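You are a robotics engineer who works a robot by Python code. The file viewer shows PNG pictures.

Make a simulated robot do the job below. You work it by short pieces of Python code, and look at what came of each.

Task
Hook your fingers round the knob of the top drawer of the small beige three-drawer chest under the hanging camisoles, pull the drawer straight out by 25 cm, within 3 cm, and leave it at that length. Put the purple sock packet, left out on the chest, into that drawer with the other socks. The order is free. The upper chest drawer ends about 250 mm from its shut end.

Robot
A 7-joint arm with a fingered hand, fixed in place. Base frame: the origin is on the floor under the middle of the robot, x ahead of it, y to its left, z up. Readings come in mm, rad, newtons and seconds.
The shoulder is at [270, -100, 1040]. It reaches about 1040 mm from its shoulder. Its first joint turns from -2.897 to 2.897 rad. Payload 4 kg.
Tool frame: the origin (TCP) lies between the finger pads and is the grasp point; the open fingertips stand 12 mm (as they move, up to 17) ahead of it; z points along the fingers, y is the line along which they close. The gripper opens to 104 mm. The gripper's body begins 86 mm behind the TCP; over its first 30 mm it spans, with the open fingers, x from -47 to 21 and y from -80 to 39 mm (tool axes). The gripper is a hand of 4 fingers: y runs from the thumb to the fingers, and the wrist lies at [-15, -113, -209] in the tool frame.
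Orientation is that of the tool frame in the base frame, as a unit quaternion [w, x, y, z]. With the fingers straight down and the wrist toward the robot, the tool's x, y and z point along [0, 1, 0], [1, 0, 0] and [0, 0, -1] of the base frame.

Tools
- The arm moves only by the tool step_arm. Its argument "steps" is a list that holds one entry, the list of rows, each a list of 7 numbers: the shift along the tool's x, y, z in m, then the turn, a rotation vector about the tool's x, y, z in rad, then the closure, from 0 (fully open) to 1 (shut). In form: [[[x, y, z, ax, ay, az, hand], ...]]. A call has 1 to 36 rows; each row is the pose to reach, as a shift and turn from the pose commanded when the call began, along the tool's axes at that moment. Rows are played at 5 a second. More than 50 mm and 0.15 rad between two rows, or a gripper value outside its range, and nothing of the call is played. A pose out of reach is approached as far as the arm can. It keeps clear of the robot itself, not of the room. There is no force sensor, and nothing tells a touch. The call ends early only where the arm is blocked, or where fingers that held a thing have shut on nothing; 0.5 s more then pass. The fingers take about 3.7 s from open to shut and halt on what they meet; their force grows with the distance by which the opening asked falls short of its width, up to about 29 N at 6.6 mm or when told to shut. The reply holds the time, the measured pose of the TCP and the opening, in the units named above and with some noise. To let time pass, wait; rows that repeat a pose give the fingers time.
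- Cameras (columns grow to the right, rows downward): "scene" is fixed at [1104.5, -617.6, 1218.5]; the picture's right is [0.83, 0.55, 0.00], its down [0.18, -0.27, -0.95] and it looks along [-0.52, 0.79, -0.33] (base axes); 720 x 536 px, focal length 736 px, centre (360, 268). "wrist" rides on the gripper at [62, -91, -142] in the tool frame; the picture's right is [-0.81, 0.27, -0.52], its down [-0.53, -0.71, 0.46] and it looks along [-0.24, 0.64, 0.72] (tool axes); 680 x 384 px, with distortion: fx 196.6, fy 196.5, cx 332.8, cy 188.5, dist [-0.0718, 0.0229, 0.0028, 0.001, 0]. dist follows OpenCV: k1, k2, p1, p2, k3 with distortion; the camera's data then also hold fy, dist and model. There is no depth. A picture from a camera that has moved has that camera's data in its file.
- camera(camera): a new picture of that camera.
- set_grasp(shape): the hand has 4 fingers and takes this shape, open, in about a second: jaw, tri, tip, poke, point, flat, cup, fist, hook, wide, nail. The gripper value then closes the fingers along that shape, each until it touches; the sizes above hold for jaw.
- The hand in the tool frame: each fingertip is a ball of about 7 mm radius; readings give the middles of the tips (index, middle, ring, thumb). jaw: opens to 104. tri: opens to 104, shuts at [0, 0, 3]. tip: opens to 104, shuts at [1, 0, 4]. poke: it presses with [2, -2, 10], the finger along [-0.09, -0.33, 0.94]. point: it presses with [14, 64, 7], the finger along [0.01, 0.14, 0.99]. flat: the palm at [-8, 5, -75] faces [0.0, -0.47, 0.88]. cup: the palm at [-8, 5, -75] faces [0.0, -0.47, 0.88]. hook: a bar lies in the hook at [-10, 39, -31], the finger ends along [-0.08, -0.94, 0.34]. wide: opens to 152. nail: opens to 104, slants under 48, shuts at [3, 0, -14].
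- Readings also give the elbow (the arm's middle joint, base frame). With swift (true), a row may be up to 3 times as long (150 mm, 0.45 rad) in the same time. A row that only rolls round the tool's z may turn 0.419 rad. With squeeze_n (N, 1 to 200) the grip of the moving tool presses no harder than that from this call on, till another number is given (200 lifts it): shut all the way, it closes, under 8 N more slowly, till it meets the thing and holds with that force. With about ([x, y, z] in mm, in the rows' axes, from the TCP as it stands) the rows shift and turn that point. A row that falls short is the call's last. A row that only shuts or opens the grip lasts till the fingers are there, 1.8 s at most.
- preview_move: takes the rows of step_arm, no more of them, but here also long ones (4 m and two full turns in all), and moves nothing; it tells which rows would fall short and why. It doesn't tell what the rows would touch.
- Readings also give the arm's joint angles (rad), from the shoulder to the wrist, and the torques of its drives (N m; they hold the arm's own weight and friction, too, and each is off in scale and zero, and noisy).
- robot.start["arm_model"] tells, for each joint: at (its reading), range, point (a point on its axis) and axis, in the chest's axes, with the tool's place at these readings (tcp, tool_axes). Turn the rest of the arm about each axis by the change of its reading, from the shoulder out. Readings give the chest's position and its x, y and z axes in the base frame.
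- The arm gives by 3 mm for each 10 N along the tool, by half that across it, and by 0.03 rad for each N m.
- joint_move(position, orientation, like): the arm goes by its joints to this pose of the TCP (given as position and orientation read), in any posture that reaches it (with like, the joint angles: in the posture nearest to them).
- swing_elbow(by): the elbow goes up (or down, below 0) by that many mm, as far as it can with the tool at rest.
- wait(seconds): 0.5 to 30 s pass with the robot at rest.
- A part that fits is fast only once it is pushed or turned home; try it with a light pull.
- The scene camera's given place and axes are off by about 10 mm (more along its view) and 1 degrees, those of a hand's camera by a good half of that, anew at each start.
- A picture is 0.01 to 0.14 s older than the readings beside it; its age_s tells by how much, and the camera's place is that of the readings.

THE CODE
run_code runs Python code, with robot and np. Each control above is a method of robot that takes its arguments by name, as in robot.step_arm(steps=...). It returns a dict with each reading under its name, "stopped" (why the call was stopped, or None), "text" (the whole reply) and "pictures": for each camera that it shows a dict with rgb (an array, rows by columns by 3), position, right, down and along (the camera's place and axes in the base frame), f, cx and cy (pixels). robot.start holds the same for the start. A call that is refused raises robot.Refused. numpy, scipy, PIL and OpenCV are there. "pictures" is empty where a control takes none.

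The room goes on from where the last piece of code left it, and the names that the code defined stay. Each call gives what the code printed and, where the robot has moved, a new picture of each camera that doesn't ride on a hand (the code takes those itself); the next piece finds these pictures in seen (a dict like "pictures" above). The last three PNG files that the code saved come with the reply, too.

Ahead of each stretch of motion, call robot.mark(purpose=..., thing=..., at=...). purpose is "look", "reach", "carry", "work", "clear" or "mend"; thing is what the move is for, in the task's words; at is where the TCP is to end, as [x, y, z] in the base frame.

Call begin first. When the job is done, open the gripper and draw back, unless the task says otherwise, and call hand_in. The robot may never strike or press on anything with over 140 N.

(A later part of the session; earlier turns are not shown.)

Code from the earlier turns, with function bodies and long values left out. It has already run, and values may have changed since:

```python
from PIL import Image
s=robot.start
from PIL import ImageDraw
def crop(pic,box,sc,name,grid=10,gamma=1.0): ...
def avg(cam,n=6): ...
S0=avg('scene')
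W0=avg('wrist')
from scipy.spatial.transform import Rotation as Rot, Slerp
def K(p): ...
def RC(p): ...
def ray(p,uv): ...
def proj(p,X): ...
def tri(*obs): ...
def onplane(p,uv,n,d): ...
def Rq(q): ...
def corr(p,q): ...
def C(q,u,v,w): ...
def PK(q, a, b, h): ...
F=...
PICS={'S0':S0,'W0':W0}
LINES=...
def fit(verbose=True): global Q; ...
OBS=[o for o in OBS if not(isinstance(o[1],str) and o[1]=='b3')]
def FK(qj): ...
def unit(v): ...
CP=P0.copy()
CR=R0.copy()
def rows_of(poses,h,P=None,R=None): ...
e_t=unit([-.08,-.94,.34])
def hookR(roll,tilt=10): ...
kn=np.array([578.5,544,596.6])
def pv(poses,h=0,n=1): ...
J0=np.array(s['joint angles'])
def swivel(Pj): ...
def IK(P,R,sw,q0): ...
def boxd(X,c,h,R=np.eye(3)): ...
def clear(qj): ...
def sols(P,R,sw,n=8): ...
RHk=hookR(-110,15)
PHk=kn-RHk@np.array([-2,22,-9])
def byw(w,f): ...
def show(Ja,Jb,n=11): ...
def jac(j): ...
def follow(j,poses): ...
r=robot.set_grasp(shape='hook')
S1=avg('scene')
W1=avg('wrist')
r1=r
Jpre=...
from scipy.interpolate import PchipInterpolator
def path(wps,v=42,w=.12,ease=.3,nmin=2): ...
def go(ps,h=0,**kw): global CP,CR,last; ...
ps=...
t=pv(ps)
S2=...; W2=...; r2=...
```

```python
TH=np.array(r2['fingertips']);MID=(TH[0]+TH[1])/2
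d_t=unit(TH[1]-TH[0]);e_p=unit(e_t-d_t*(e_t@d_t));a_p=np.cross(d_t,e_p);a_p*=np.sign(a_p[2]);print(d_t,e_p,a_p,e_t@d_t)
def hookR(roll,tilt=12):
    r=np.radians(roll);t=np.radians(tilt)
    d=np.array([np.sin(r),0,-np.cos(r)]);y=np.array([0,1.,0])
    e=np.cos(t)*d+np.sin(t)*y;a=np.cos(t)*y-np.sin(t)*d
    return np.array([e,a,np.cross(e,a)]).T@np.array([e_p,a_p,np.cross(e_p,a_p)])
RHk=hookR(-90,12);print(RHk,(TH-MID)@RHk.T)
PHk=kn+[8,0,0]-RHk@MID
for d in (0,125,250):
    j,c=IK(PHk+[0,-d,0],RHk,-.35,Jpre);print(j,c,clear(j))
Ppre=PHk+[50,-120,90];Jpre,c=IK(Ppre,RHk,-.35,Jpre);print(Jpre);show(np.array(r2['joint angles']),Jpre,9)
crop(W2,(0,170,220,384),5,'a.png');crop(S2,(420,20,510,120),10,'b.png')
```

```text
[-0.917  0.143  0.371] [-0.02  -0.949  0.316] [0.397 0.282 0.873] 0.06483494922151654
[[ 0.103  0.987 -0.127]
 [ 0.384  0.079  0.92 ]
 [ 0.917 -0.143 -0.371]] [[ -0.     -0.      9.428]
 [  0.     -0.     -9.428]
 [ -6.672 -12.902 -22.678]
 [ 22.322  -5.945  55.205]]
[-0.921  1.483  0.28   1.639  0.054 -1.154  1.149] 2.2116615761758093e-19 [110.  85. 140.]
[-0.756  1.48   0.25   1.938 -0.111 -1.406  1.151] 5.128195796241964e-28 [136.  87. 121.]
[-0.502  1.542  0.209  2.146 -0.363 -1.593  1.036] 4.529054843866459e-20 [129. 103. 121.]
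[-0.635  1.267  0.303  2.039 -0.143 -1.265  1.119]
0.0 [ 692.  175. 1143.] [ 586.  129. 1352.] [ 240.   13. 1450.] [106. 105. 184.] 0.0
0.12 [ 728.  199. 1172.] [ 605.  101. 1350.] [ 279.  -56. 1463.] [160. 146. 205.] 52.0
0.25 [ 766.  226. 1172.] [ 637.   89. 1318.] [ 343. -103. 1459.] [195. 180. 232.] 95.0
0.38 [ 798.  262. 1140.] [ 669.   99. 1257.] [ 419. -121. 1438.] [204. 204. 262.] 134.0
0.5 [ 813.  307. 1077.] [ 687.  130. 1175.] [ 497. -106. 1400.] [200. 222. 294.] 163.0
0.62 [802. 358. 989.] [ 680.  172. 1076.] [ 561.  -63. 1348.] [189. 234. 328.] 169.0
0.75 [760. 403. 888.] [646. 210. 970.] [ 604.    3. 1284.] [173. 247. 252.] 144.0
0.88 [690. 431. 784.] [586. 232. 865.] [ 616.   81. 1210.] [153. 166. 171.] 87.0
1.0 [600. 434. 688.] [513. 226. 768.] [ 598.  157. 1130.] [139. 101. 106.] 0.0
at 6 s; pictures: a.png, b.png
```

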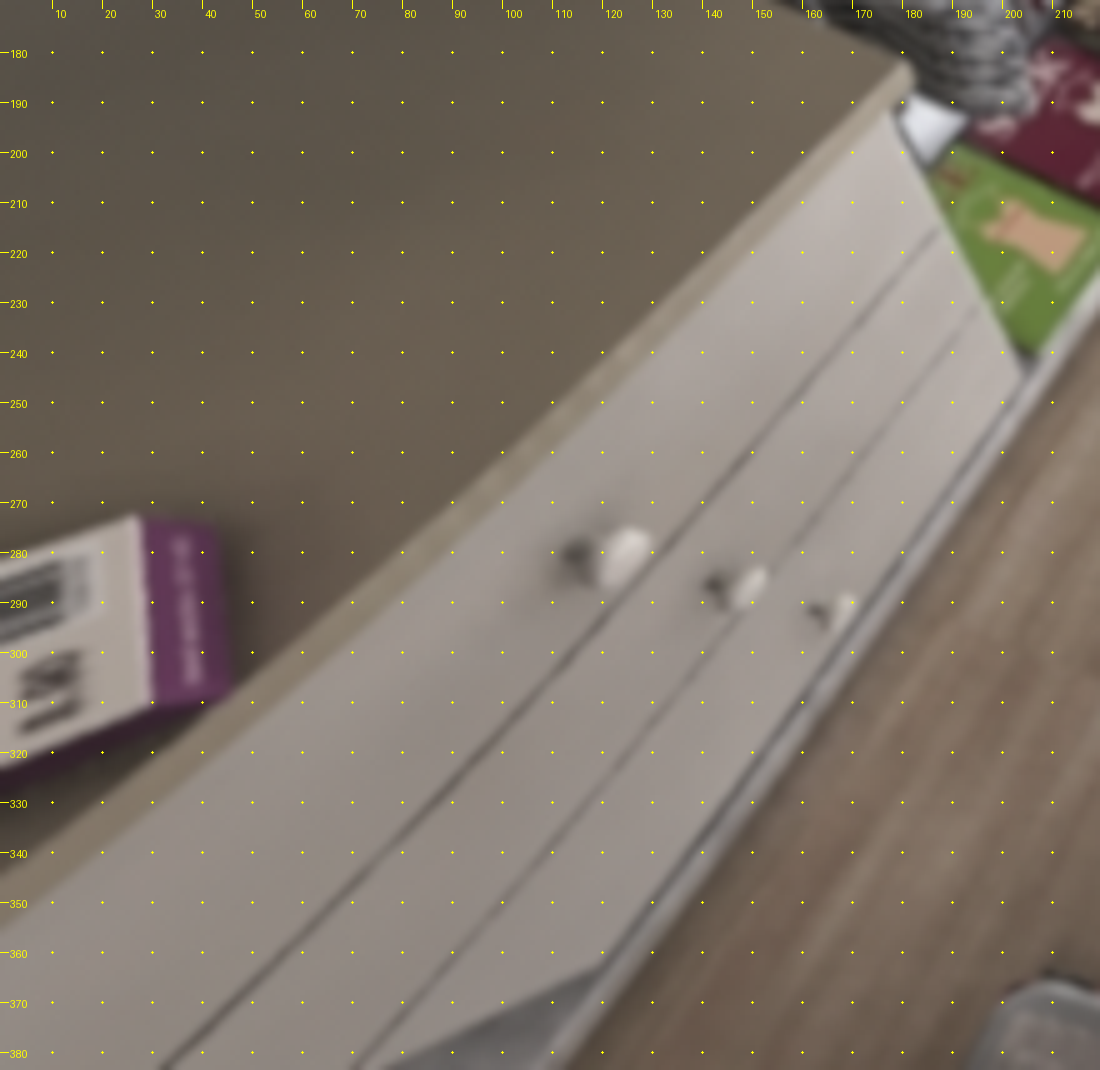

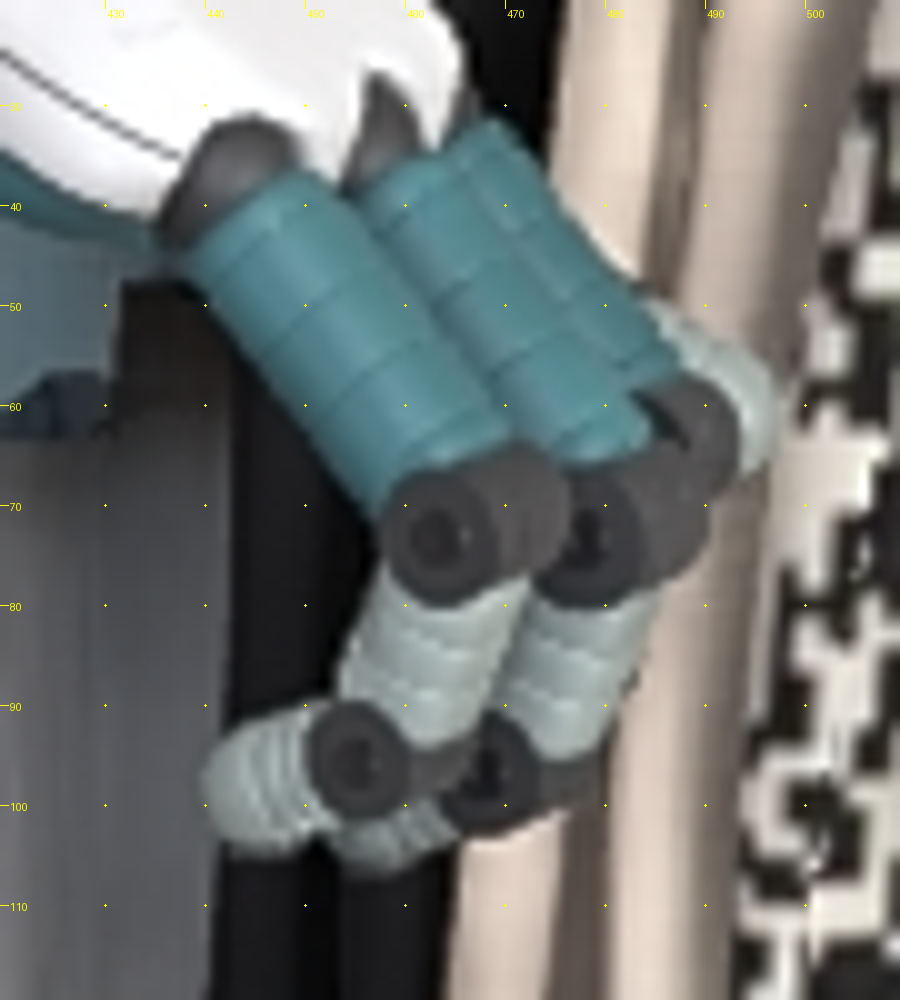

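```python
def tipsof(r): return np.array(r['position'])+np.array(r['fingertips'])@Rq(r['orientation']).T
def quat(R): x=Rot.from_matrix(R).as_quat();return [float(x[3]),*map(float,x[:3])]
PICS.update(S2=S2,W2=W2);t2=tipsof(r2)
print(proj(corr(S2,Q),t2))
OBS+=[('S2',t2[2],(445.5,99),1),('S2',t2[1],(457.3,101.3),1),
('W2','FR',(181,181.5),1),('W2','g1r',(187.5,215),1),('W2','g2r',(195.5,230.5),1.2),('W2','k1',(125,281.3),.8),('W2','k2',(149.7,287),.8),
('W2','nr',(27,272.3),1),('W2','nl',(30,311),1),('W2','nlb',(46,308.7),1),('W2','nrb',(43,274.5),1.2)]
fit();print(F['k1'](Q))
last=robot.joint_move(position=list(map(float,Ppre)),orientation=quat(RHk),like=list(map(float,Jpre)));print(last['text'])
CP,CR=Ppre.copy(),RHk.copy();r3=last
S3=avg('scene');W3=avg('wrist')
crop(W3,(0,0,680,384),2,'a.png',20)
```

```text
[[463.38   90.855]
 [458.488 100.804]
 [446.416  98.628]
 [491.924  61.643]]
W0 g1r [ 3.156 -2.752]
cost 17.001813569171603
sx=-3.718±3.513, sy=-4.114±3.414, sz=4.410±5.198, sa=0.025±0.003, sb=0.011±0.003, sc=0.009±0.003, wx=1.777±0.945, wy=-4.355±1.000, wz=-3.003±1.500, wa=0.004±0.004, wb=-0.001±0.004, wc=0.000±0.003, cx=579.711±1.786, cy=546.386±1.626, zt=708.980±1.598, psi=0.001±0.005, W=533.361±1.969, D=542.108±7.373, t=24.586±1.007, dw=492.242±1.960, df=8.270±1.474, g1=204.390±1.431, pitch=170.804±1.402, kz=117.482±1.375, kl=25.950±1.434, px=487.433±1.642, py=613.172±1.465, pa=2.485±0.006, pl=130.890±0.684, pw=69.969±0.743, ph=29.142±0.676
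[579.72  528.706 591.498]
time: 11.2
position: [600.5, 434.2, 688.8]
orientation: [-0.449, 0.59, 0.582, 0.334]
grip_width: 40.2
shape: hook
fingertips: [[7.3, 33.8, -16.4], [-10.0, 36.5, -9.4], [-27.8, 30.8, -15.5], [49.3, 48.8, -41.7]]
joint angles: [-0.611, 1.271, 0.333, 2.042, -0.145, -1.258, 1.082]
joint torques: [0.33, -25.3, 3.42, -1.17, -0.39, -1.05, 0.01]
elbow: [603.0, 148.9, 1131.6]
chest position: [271.0, 0.5, 1039.2]
chest axes: [[1.0, 0.0, -0.0018], [0.0, 1.0, -0.0003], [0.0018, 0.0003, 1.0]]
at 11 s; pictures: scene, a.png
```

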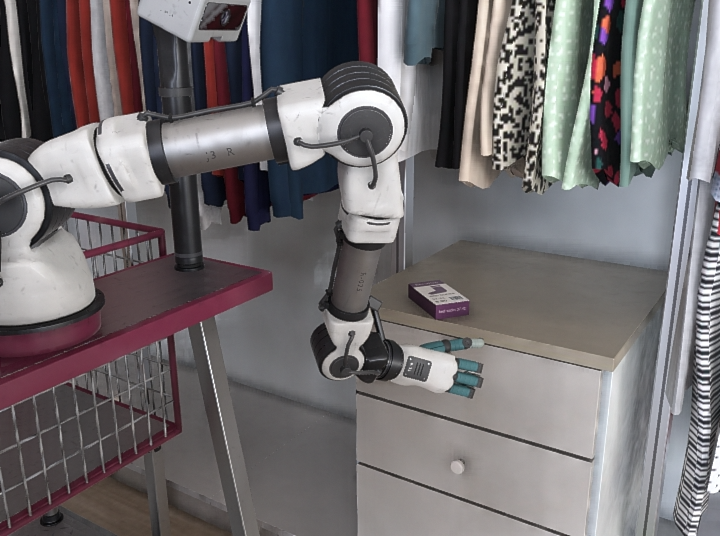

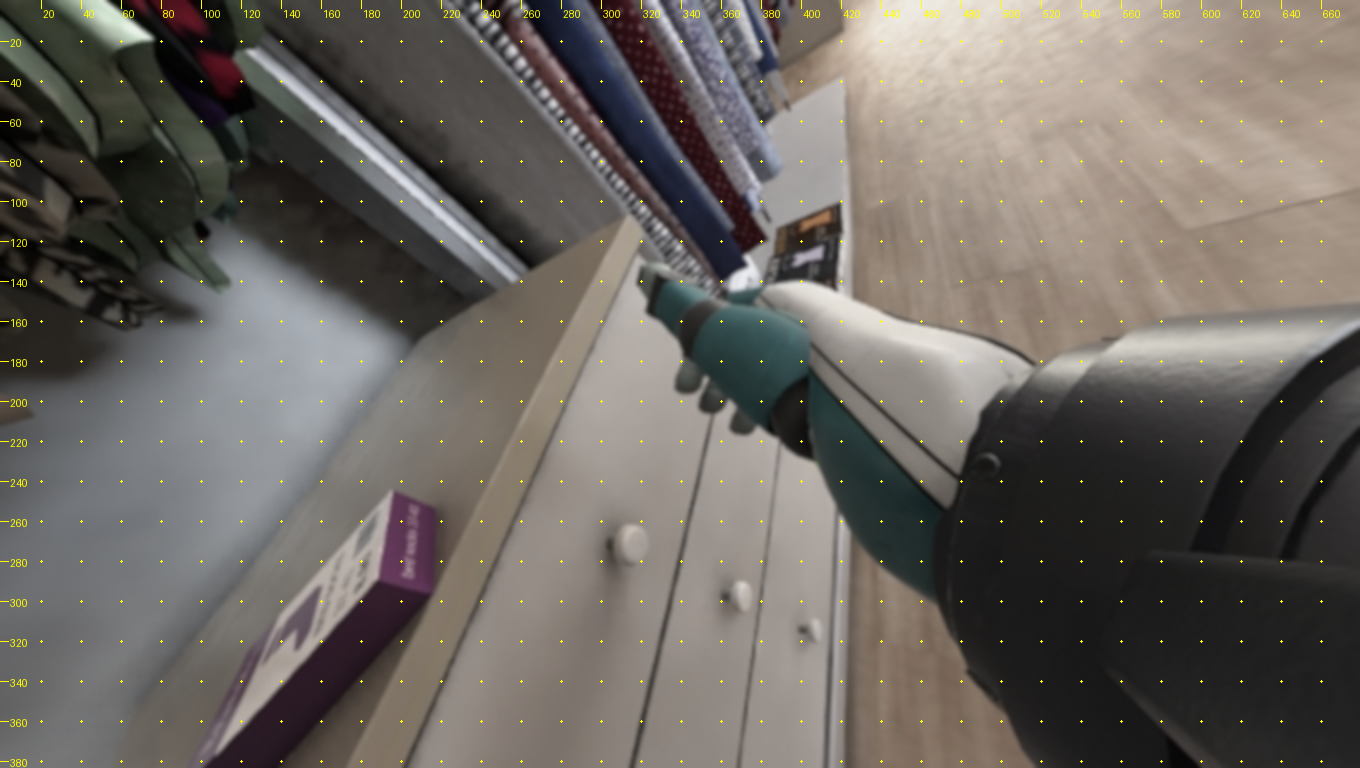

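```python
crop(W3,(290,245,390,315),13,'a.png')
crop(W3,(90,90,350,384),4,'b.png')
crop(W3,(310,120,400,230),10,'c.png')
for k in ('k1','b1','k2','b2','FR','FRb','BR','nl','nr','nlb','nrb'): print(k,proj(corr(W3,Q),F[k](Q)))
print(proj(corr(W3,Q),tipsof(r3)))
```

```text
k1 [[318.93  274.147]]
b1 [[306.835 272.119]]
k2 [[373.259 299.333]]
b2 [[362.102 296.98 ]]
FR [[314.581 106.436]]
FRb [[322.625 116.263]]
BR [[210.849 169.612]]
nl [[188.941 291.053]]
nr [[197.337 245.61 ]]
nlb [[217.385 298.533]]
nrb [[218.765 254.435]]
[[345.213 192.28 ]
 [355.589 202.465]
 [372.134 213.572]
 [326.94  140.953]]
at 11 s; pictures: a.png, b.png, c.png
```

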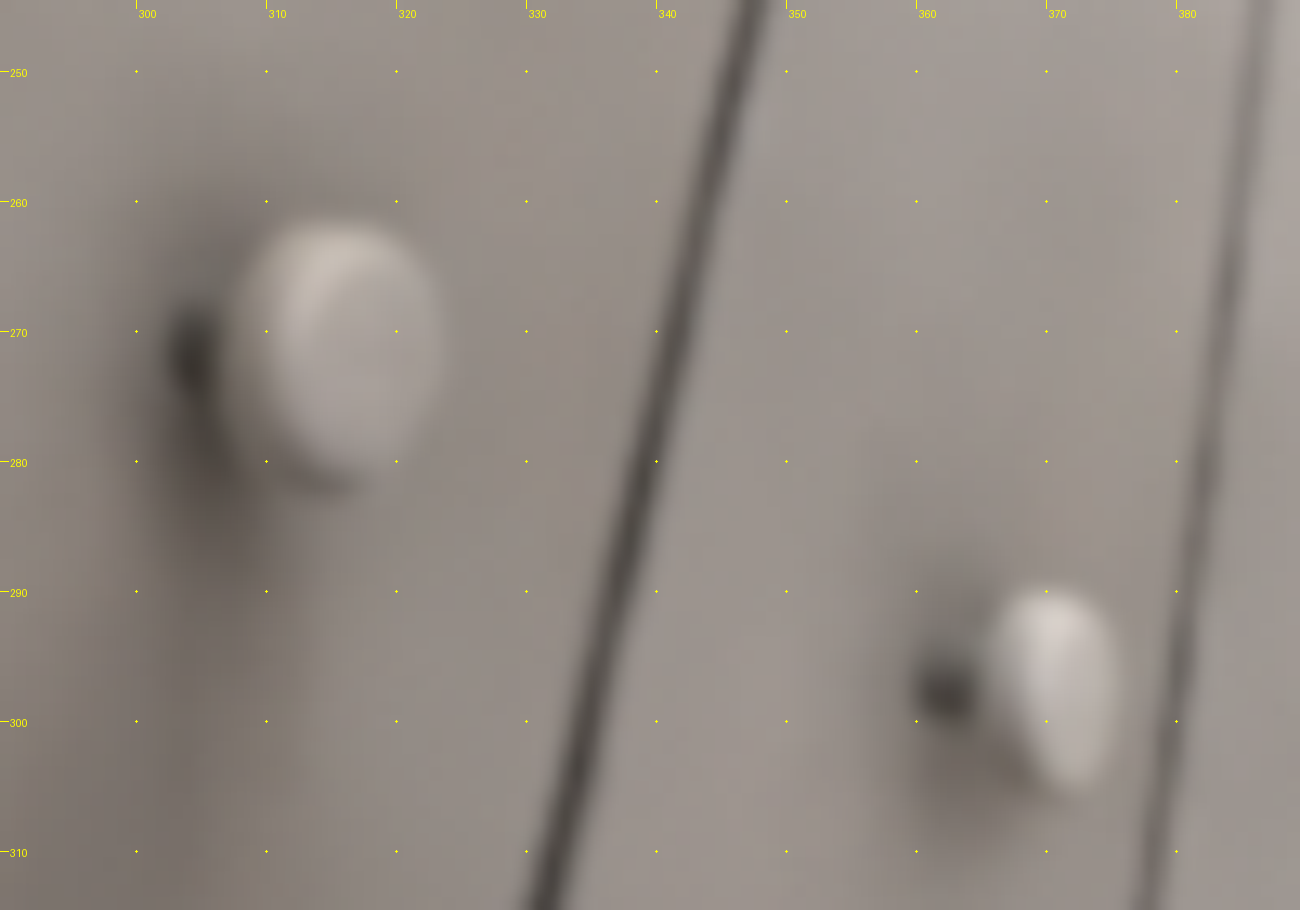

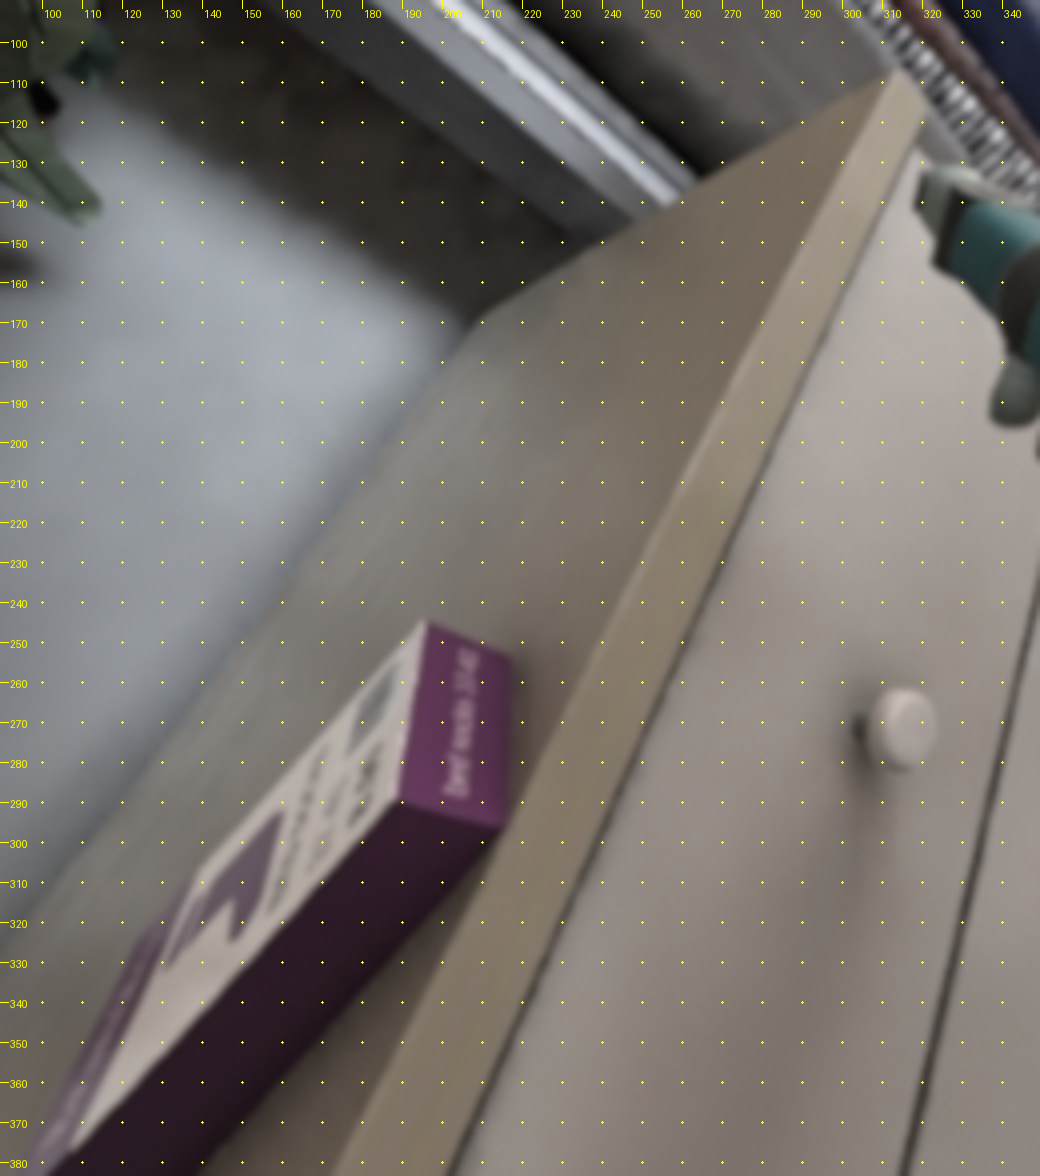

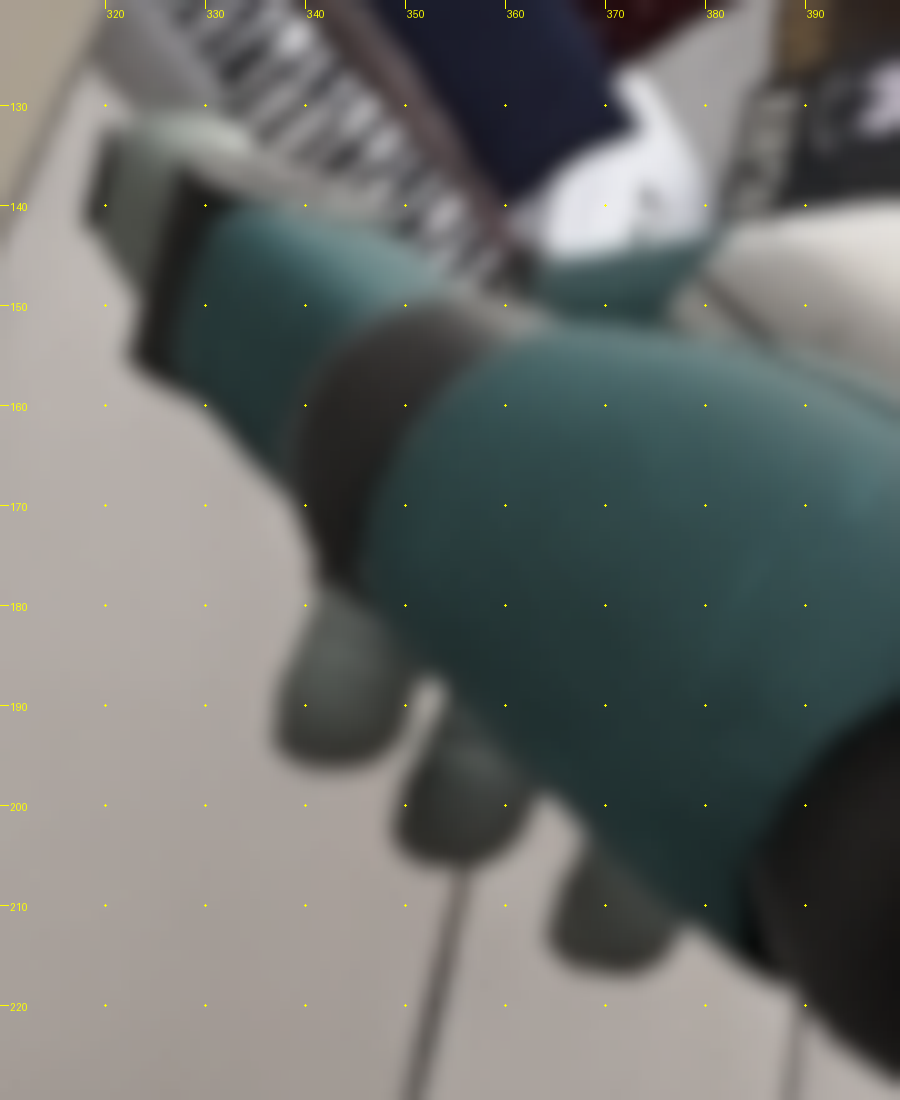

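```python
OBS=[(a,b,c,2.5) if (a=='W0' and not isinstance(b,str)) else (a,b,c,d) for a,b,c,d in OBS if not(a=='W0' and isinstance(b,str) and b=='g1r')]
PICS.update(W3=W3);t3=tipsof(r3)
OBS+=[('W3',t3[0],(343.7,190),.8),('W3',t3[1],(355.3,200),.8),('W3',t3[2],(370.8,211),.8),
('W3','k1',(317.6,272.3),.5),('W3','k2',(372.3,298),.6),('W3','FR',(313.3,106),1),('W3','FRb',(321.5,116),1),('W3','BR',(209.7,168.3),1),
('W3','nl',(188.6,289.3),.6),('W3','nr',(196.2,244.3),.6),('W3','nlb',(215.8,296.3),.7),('W3','nrb',(217.5,253.5),.8)]
LINES+=[('W3','g1l','g1r',(346.2,250),.4),('W3','g1l','g1r',(332.3,310),.4),('W3','g1l','g1r',(316.3,380),.6),('W3','g2l','g2r',(385.8,250),.4),('W3','g2l','g2r',(378.3,310),.4),('W3','FL','FR',(174,380),.8)]
fit();print(F['k1'](Q),F['b1'](Q))
def overlay(p,c,half,sc,hr=13.5,ht=10,sr=5,out=0,kn_='b1',tips=None):
    pc=corr(p,Q);b=F[kn_](Q)+[0,-out,0]
    if c is None: c=proj(pc,b+[0,-15,0])[0].round().astype(int)
    box=(c[0]-half,c[1]-half,c[0]+half,c[1]+half)
    im=Image.fromarray(p['rgb']).crop(box).resize((2*half*sc,)*2,Image.BICUBIC);d=ImageDraw.Draw(im)
    a=np.linspace(0,2*np.pi,48)
    for y,r,col in[(0,sr,'cyan'),(-(Q['kl']-ht),hr,'red'),(-Q['kl']+2.5,hr,'yellow'),(-Q['kl'],hr-2.5,'lime')]:
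        for u in (proj(pc,b+np.c_[r*np.cos(a),a*0+y,r*np.sin(a)])-box[:2]+.5)*sc: d.ellipse([u[0]-1,u[1]-1,u[0]+1,u[1]+1],fill=col)
    if tips is not None:
        for u in (proj(pc,tips)-box[:2]+.5)*sc: d.ellipse([u[0]-3,u[1]-3,u[0]+3,u[1]+3],fill='magenta')
    return im
ims=[overlay(p,None,15,14,kn_=k) for k in('b1','b2') for p in (S0,W0,W2,W3)]
o=Image.new('RGB',(1680,840))
for i,im in enumerate(ims): o.paste(im,(420*(i%4),420*(i//4)))
o.save('a.png')
```

```text
W0 [362.695 328.5   927.265] [-0.008 -5.484]
S0 FR BR -1.6316381708583214
cost 21.943887862752675
sx=-1.473±2.234, sy=-2.075±2.738, sz=5.656±3.595, sa=0.027±0.002, sb=0.008±0.002, sc=0.009±0.002, wx=2.114±0.538, wy=-2.609±0.664, wz=-6.546±1.053, wa=0.004±0.002, wb=0.002±0.002, wc=0.003±0.002, cx=578.077±0.913, cy=546.010±0.922, zt=711.027±0.671, psi=-0.001±0.003, W=534.025±1.390, D=541.013±5.329, t=24.974±0.909, dw=492.324±1.679, df=8.024±1.229, g1=204.136±1.247, pitch=169.754±1.092, kz=117.344±1.211, kl=26.112±1.195, px=485.810±0.822, py=612.847±1.004, pa=2.485±0.004, pl=131.140±0.561, pw=69.912±0.649, ph=28.761±0.495
[578.066 527.921 593.683] [578.082 554.033 593.683]
at 11 s; pictures: a.png
```

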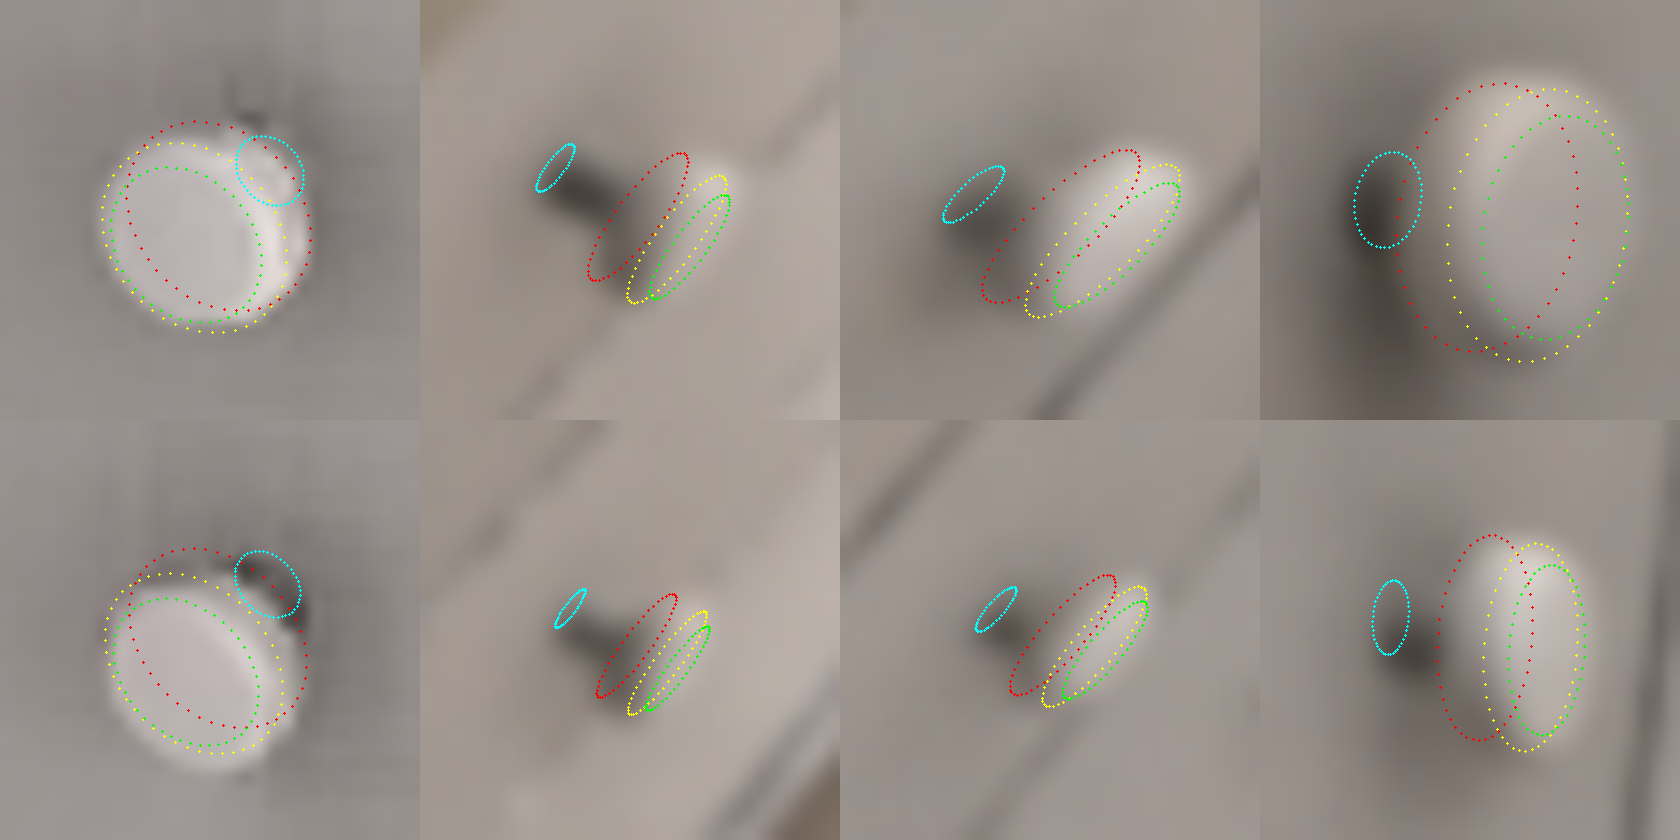

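```python
def hp(x,y,z,R=None):
    R=RHk if R is None else R;return (np.array([x,y,z])-R@MID,R)
robot.mark(purpose='reach',thing='knob of the top drawer',at=list(map(float,hp(586,546,593.7)[0])))
ps=path([hp(617,505,606),hp(606,542.5,593.7)],v=30)
t=pv(ps+[hp(586,546,593.7),hp(586,296,593.7)]);print(len(ps),t)
if t.startswith('every'):
    r4=go(ps);S4=avg('scene');W4=avg('wrist')
    overlay(W4,np.array([345,210]),45,12,tips=tipsof(r4)).save('a.png')
    overlay(S4,np.array([465,375]),45,12,tips=tipsof(r4)).save('b.png')
    crop(W4,(0,0,680,384),2,'c.png',20)
```

```text
8 every row is in reach
time: 13.2
position: [568.8, 551.9, 595.4]
orientation: [-0.448, 0.592, 0.582, 0.333]
grip_width: 40.2
shape: hook
fingertips: [[8.1, 33.5, -16.1], [-10.0, 36.5, -9.4], [-27.8, 30.8, -15.5], [49.3, 48.8, -41.7]]
joint angles: [-0.796, 1.518, 0.391, 1.616, -0.017, -1.124, 1.023]
joint torques: [-1.91, -27.76, 5.48, -3.02, -0.83, -1.05, -0.12]
elbow: [556.3, 215.2, 1023.5]
joints allow a turn about the tool's z of: [4.014, -3.665]
chest position: [271.0, 0.6, 1039.3]
chest axes: [[1.0, -0.0002, -0.0017], [0.0002, 1.0, -0.0006], [0.0017, 0.0006, 1.0]] 
err [-1.02  -0.22   0.217] [-0.006 -0.001  0.   ]
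at 13 s; pictures: scene, a.png, b.png, c.png
```

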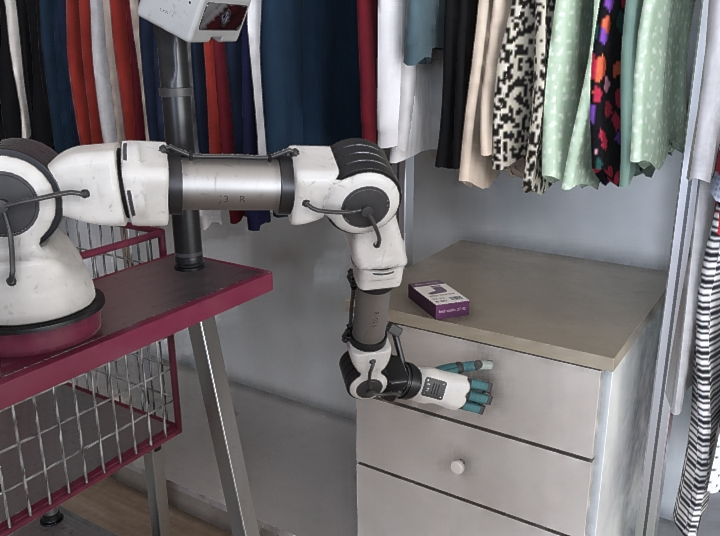

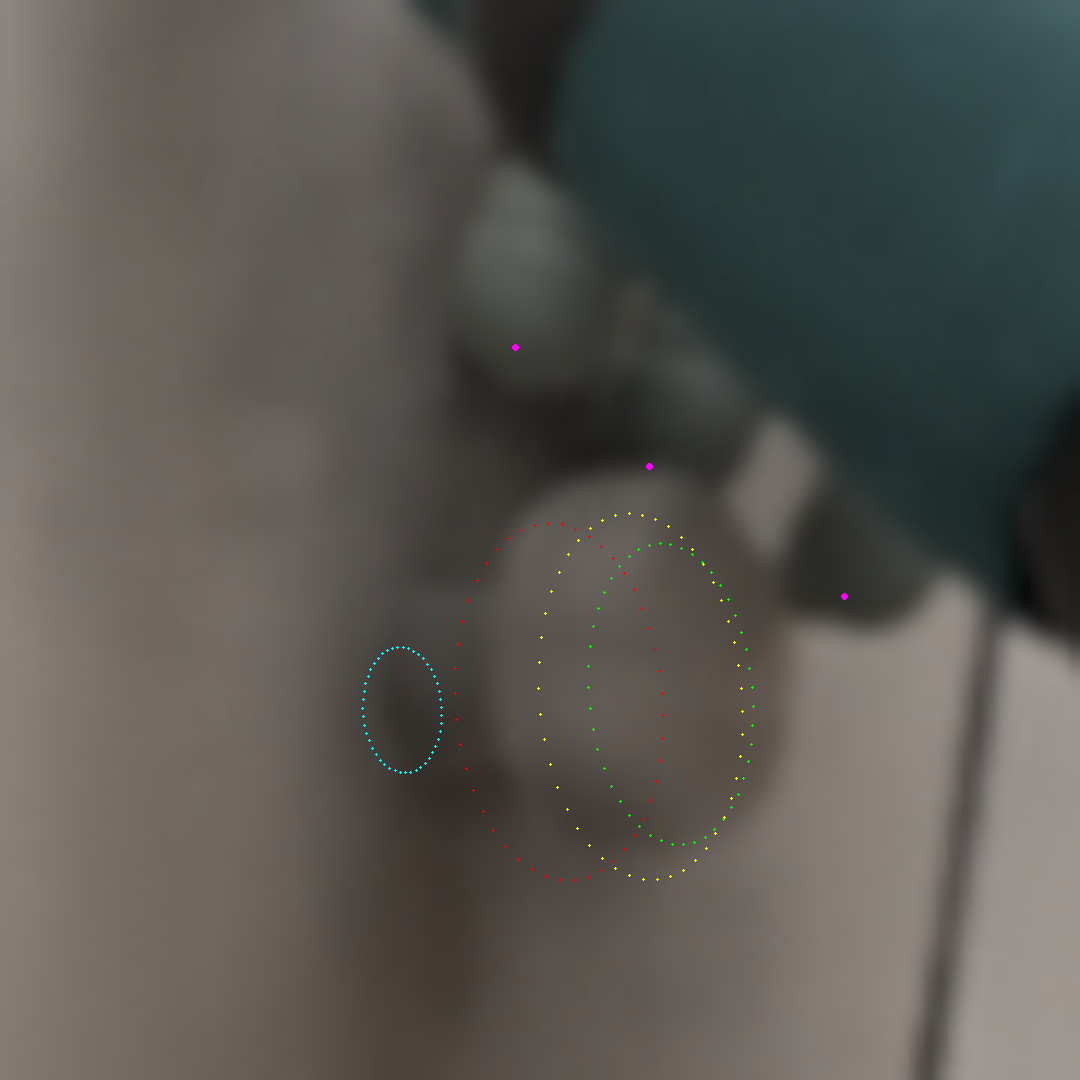

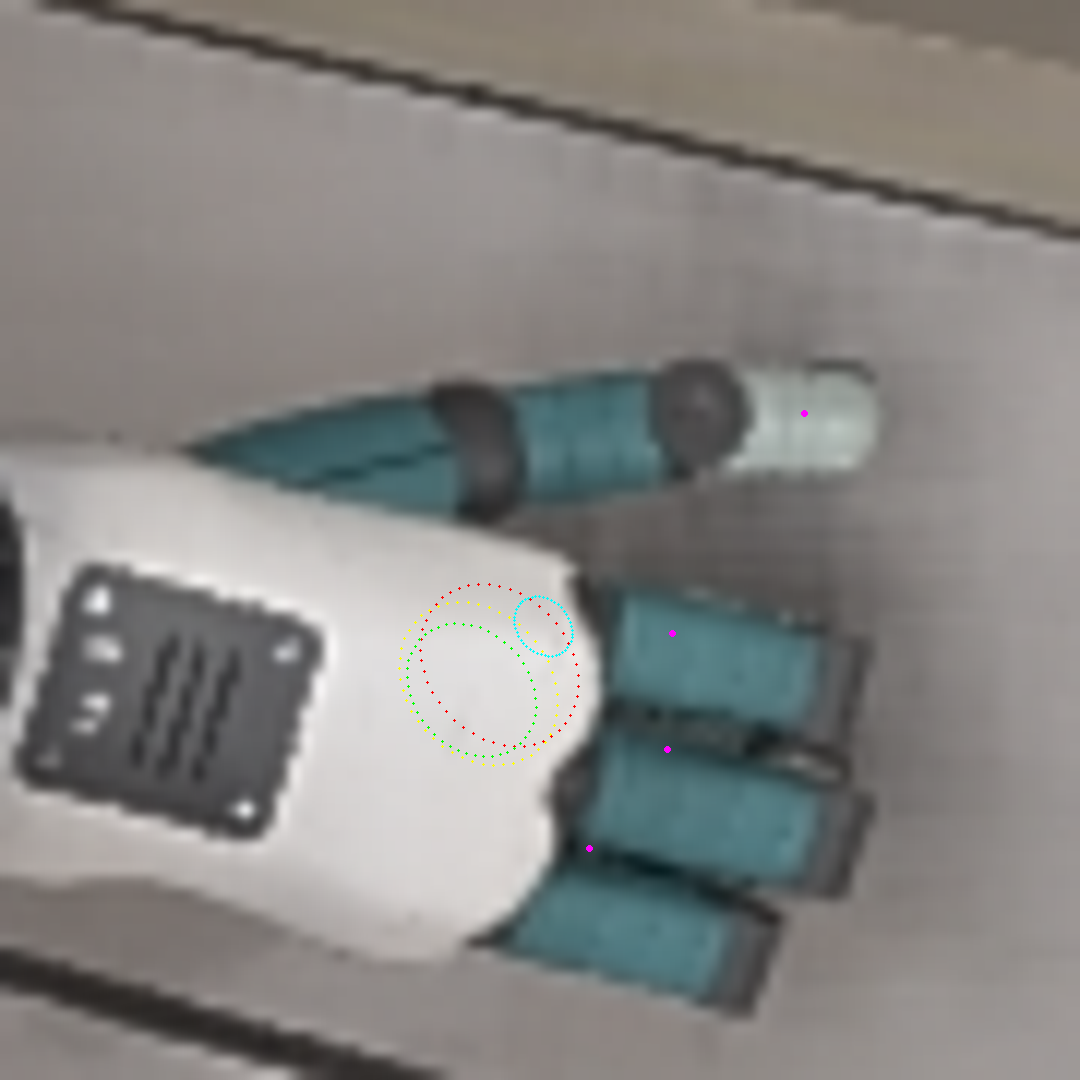

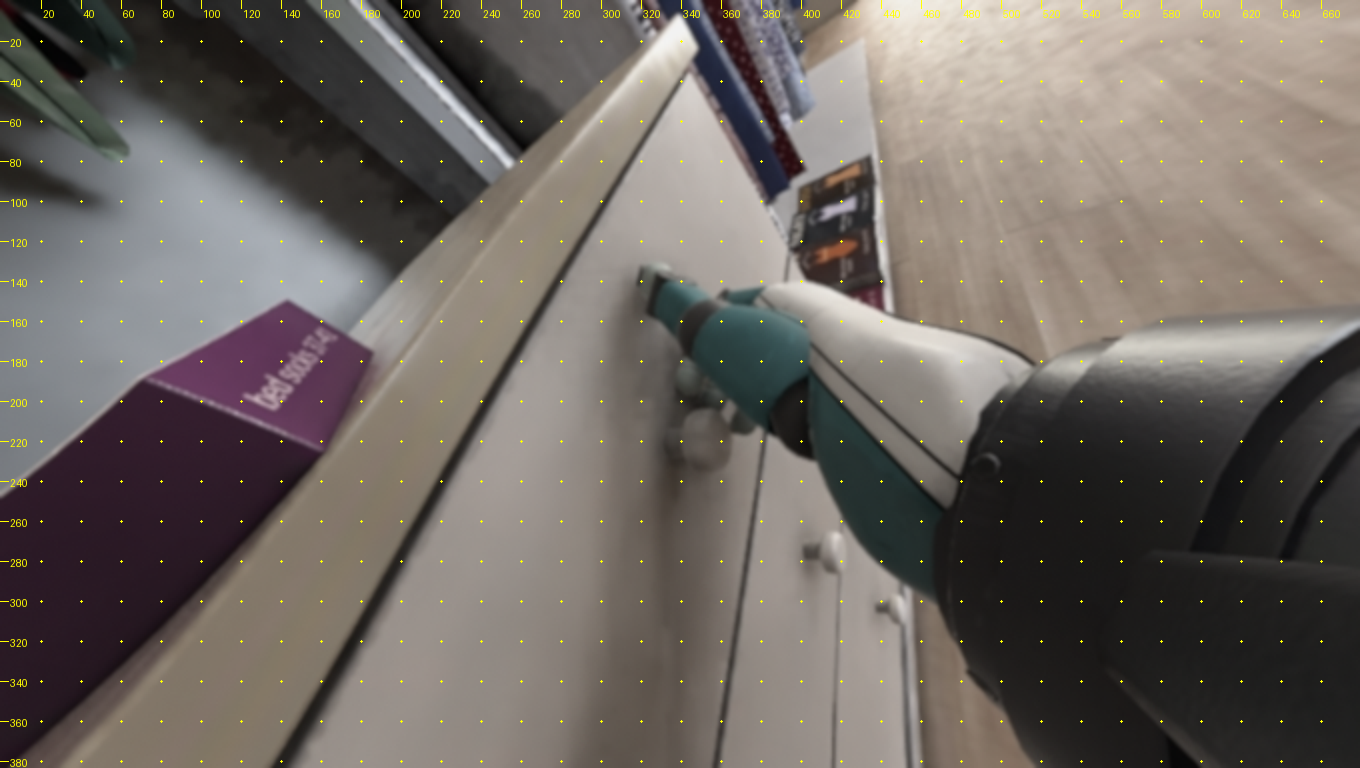

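```python
def stretch(p,box,lo=None,hi=None):
    a=p['rgb'].astype(float);c=a[box[1]:box[3],box[0]:box[2]];lo=np.percentile(c,.5) if lo is None else lo;hi=np.percentile(c,97) if hi is None else hi
    return np.clip((a-lo)/(hi-lo)*255,0,255).astype(np.uint8)
b=(320,175,380,245);crop(stretch(W4,b,25,125),b,14,'a.png')
crop(W4,(355,255,465,325),11,'b.png')
crop(W4,(50,0,410,260),4,'c.png')
for k in ('k1','b1','k2','b2','b3','FR','FRb','g1r','nl','nr','nlb','nrb'): print(k,proj(corr(W4,Q),F[k](Q)))
for i in range(4):
    o=robot.camera(camera='wrist');print({k:o.get(k) for k in('position','orientation','fingertips','joint torques')})
```

```text
k1 [[355.722 222.227]]
b1 [[333.095 223.659]]
k2 [[417.4   276.228]]
b2 [[399.646 274.433]]
b3 [[430.907 298.148]]
FR [[336.462   7.201]]
FRb [[346.442  25.333]]
g1r [[392.321 126.719]]
nl [[ 71.672 193.731]]
nr [[143.249 152.356]]
nlb [[159.917 228.124]]
nrb [[185.726 177.51 ]]
{'position': None, 'orientation': None, 'fingertips': None, 'joint torques': None}
{'position': None, 'orientation': None, 'fingertips': None, 'joint torques': None}
{'position': None, 'orientation': None, 'fingertips': None, 'joint torques': None}
{'position': None, 'orientation': None, 'fingertips': None, 'joint torques': None}
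at 13 s; pictures: a.png, b.png, c.png
```

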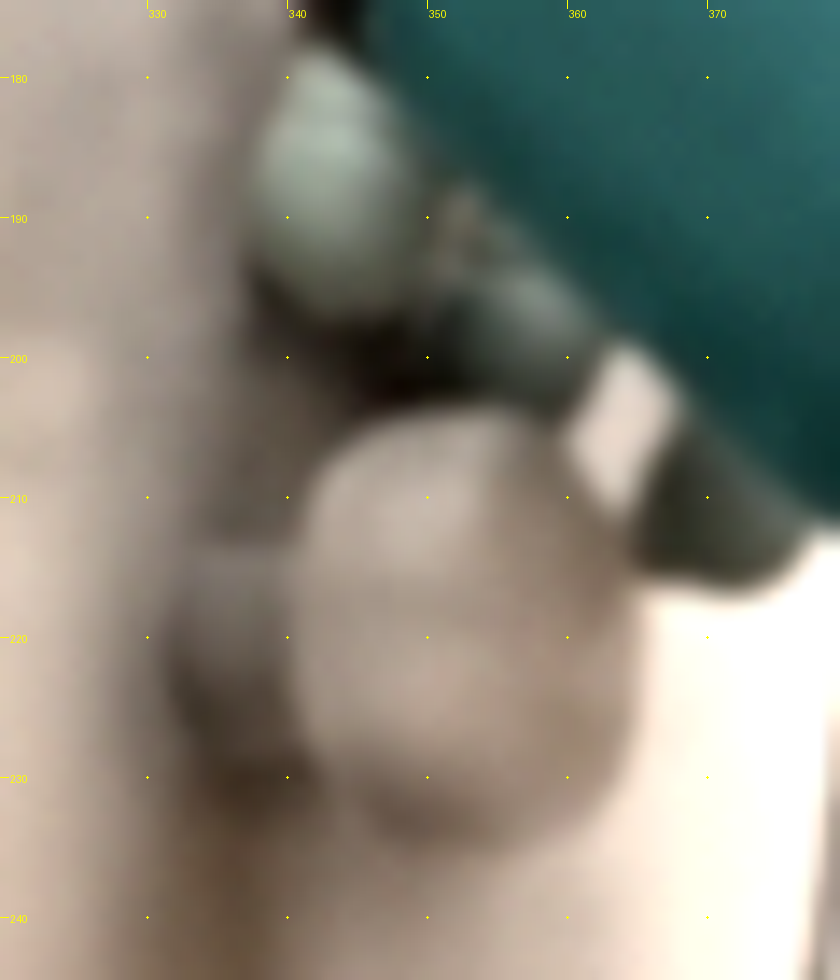

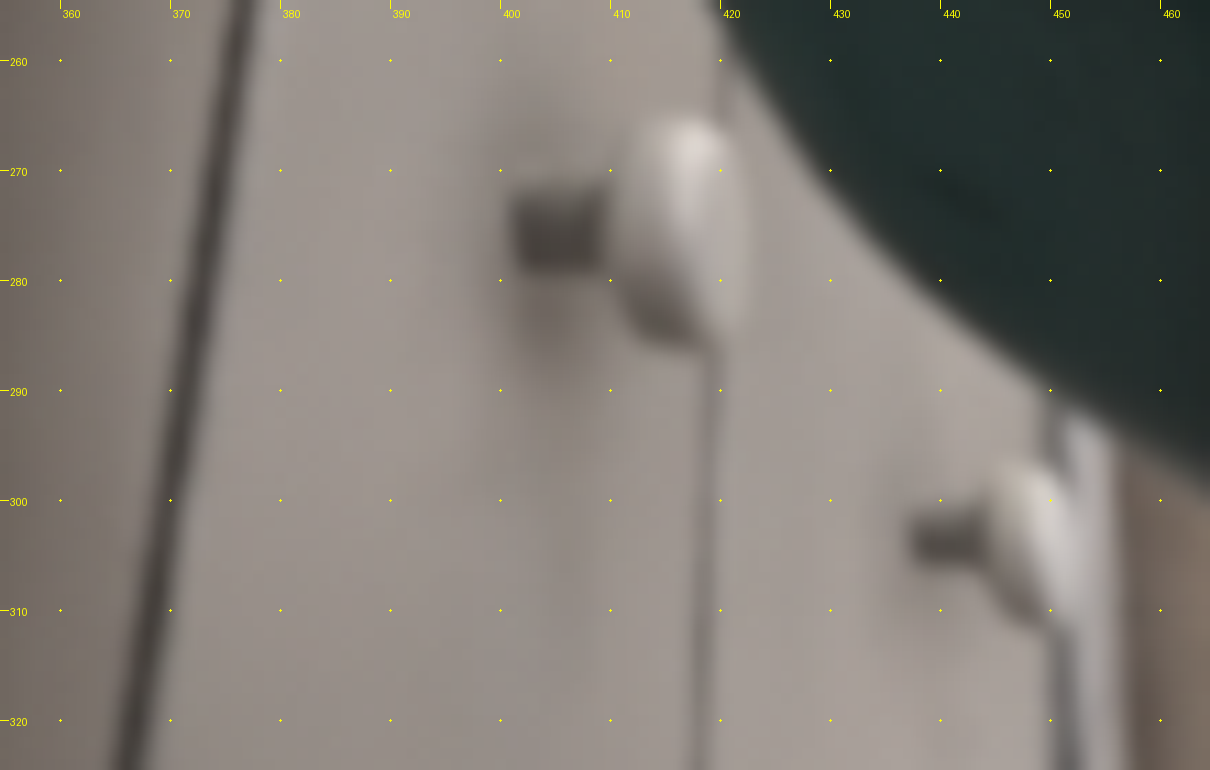

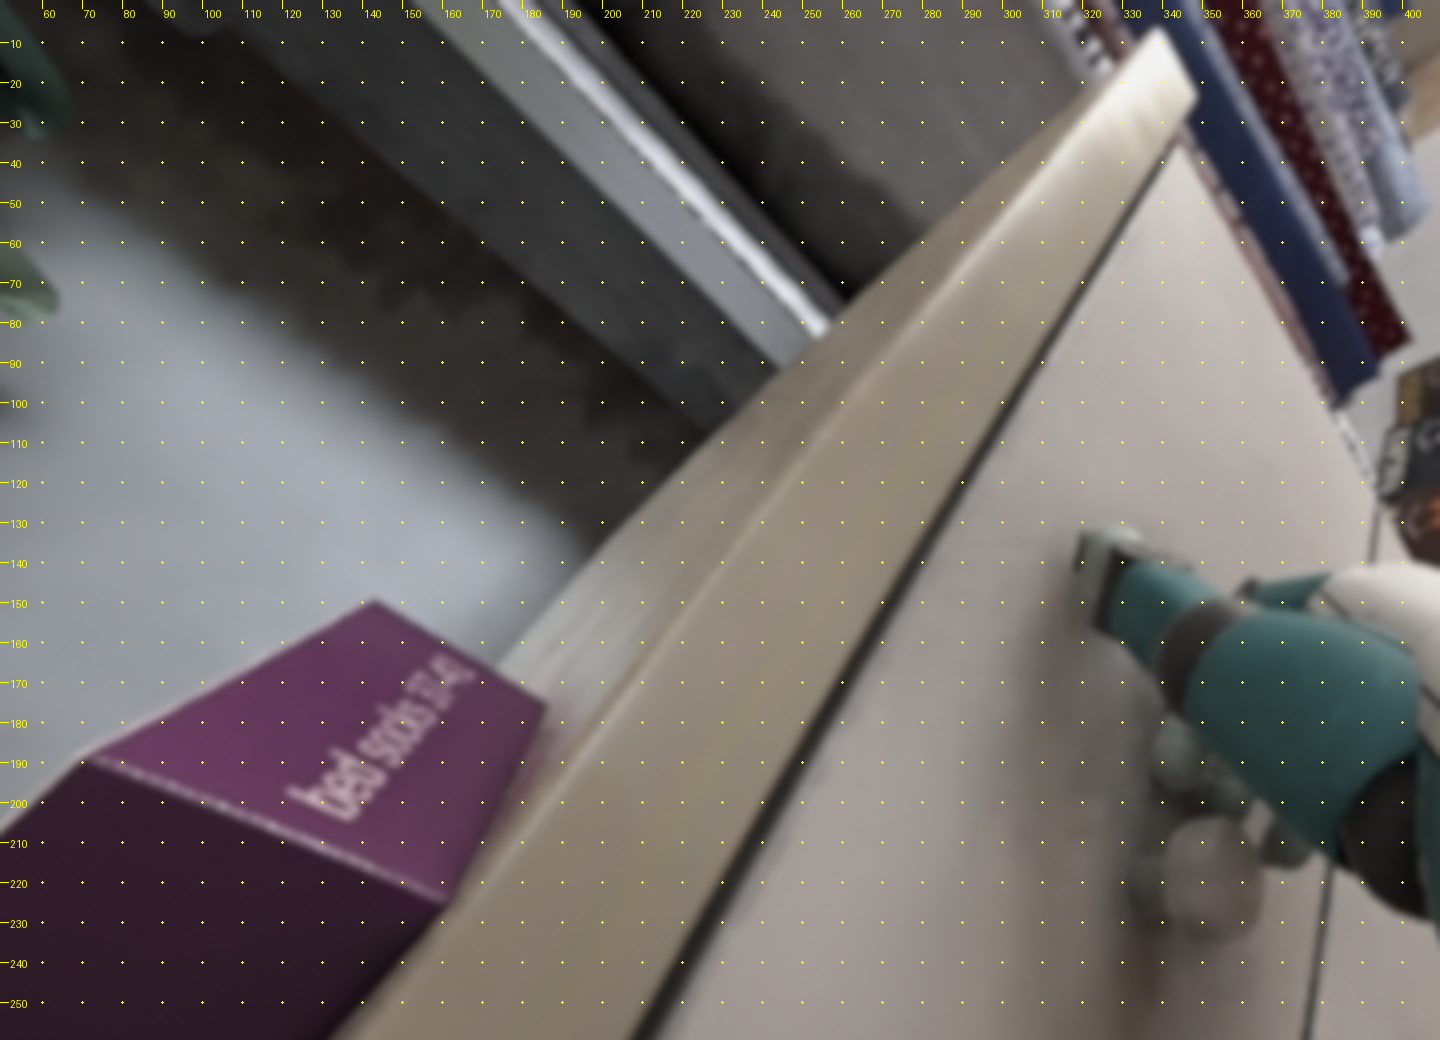

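```python
PICS.update(W4=W4,S4=S4);t4=tipsof(r4)
F['h1']=lambda q:C(q,0,q['df']-q['kl']+5.5,-q['kz']);F['h2']=lambda q:C(q,0,q['df']-q['kl']+5.5,-q['kz']-q['pitch'])
OBS+=[('W4','h1',(352.7,219.4),.3),('W4','b1',(335.3,221.2),.6),('W4','h2',(416,275.7),.4),('W4','b2',(402.6,275.3),.4),
('W4','FR',(338.6,6),1),('W4','FRb',(349,23.5),1),('W4','g1r',(394,125),.8),
('W4','nl',(70.5,188.5),1.2),('W4','nr',(143,148.8),1),('W4','nlb',(161.8,225),1.2),('W4','nrb',(186.3,175.5),1),
('W3','h1',(314.8,271.8),.5),('S4',t4[3],(489,364),1)]
fit();print(F['k1'](Q),F['b1'](Q));print(t4, t4[:2].mean(0))
ims=[overlay(dict(W4,rgb=stretch(W4,b,25,135)),np.array([350,210]),30,10,hr=14,ht=11,sr=6,tips=t4),overlay(W4,None,15,20,hr=14,ht=11,sr=6,kn_='b2')]
o=Image.new('RGB',(1200,600))
for i,im in enumerate(ims): o.paste(im,(600*i,0))
o.save('a.png')
for W,r in((W0,s),(W2,r2),(W3,r3),(W4,r4)):
    R=Rq(r['orientation']);print(R.T@(W['position']-r['position']),R.T@W['along'])
```

```text
S0 g1r [ 0.262 -1.09 ]
W0 b1 [ 1.237 -0.947]
W0 [362.695 328.5   927.265] [-0.687 -5.44 ]
W2 k1 [-1.282  0.902]
W2 k2 [-0.649  1.223]
W4 h1 [-0.075  0.737]
W4 b2 [-0.58  -0.884]
S4 [627.253 536.702 649.28 ] [-1.817 -0.351]
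S0 FR BR -1.8276183350732318
W3 g2l g2r -1.1722099664304453
W3 g2l g2r -0.976114572510808
cost 48.08698237460083
sx=-0.391±2.182, sy=-4.803±2.552, sz=8.268±3.136, sa=0.025±0.002, sb=0.007±0.002, sc=0.011±0.002, wx=1.831±0.479, wy=-1.974±0.522, wz=-5.560±0.770, wa=0.005±0.001, wb=0.005±0.001, wc=0.001±0.001, cx=578.474±0.718, cy=543.773±0.624, zt=710.583±0.590, psi=-0.001±0.002, W=532.674±1.169, D=537.015±4.974, t=24.599±0.779, dw=490.508±1.590, df=5.498±0.836, g1=200.193±0.922, pitch=171.372±0.932, kz=114.053±0.786, kl=25.535±0.542, px=486.169±0.696, py=610.102±0.658, pa=2.486±0.004, pl=131.796±0.515, pw=69.269±0.599, ph=28.769±0.346
[578.452 523.736 596.53 ] [578.479 549.271 596.53 ]
[[604.722 542.907 604.106]
 [604.994 542.22  584.587]
 [598.339 529.231 571.415]
 [627.253 536.702 649.28 ]] [604.858 542.564 594.347]
[  61.3    -92.103 -142.24 ] [-0.243  0.645  0.724]
[  61.159  -90.497 -143.521] [-0.246  0.643  0.725]
[  62.394  -89.322 -142.639] [-0.244  0.642  0.727]
[  63.128  -87.674 -144.775] [-0.242  0.644  0.726]
at 13 s; pictures: a.png
```

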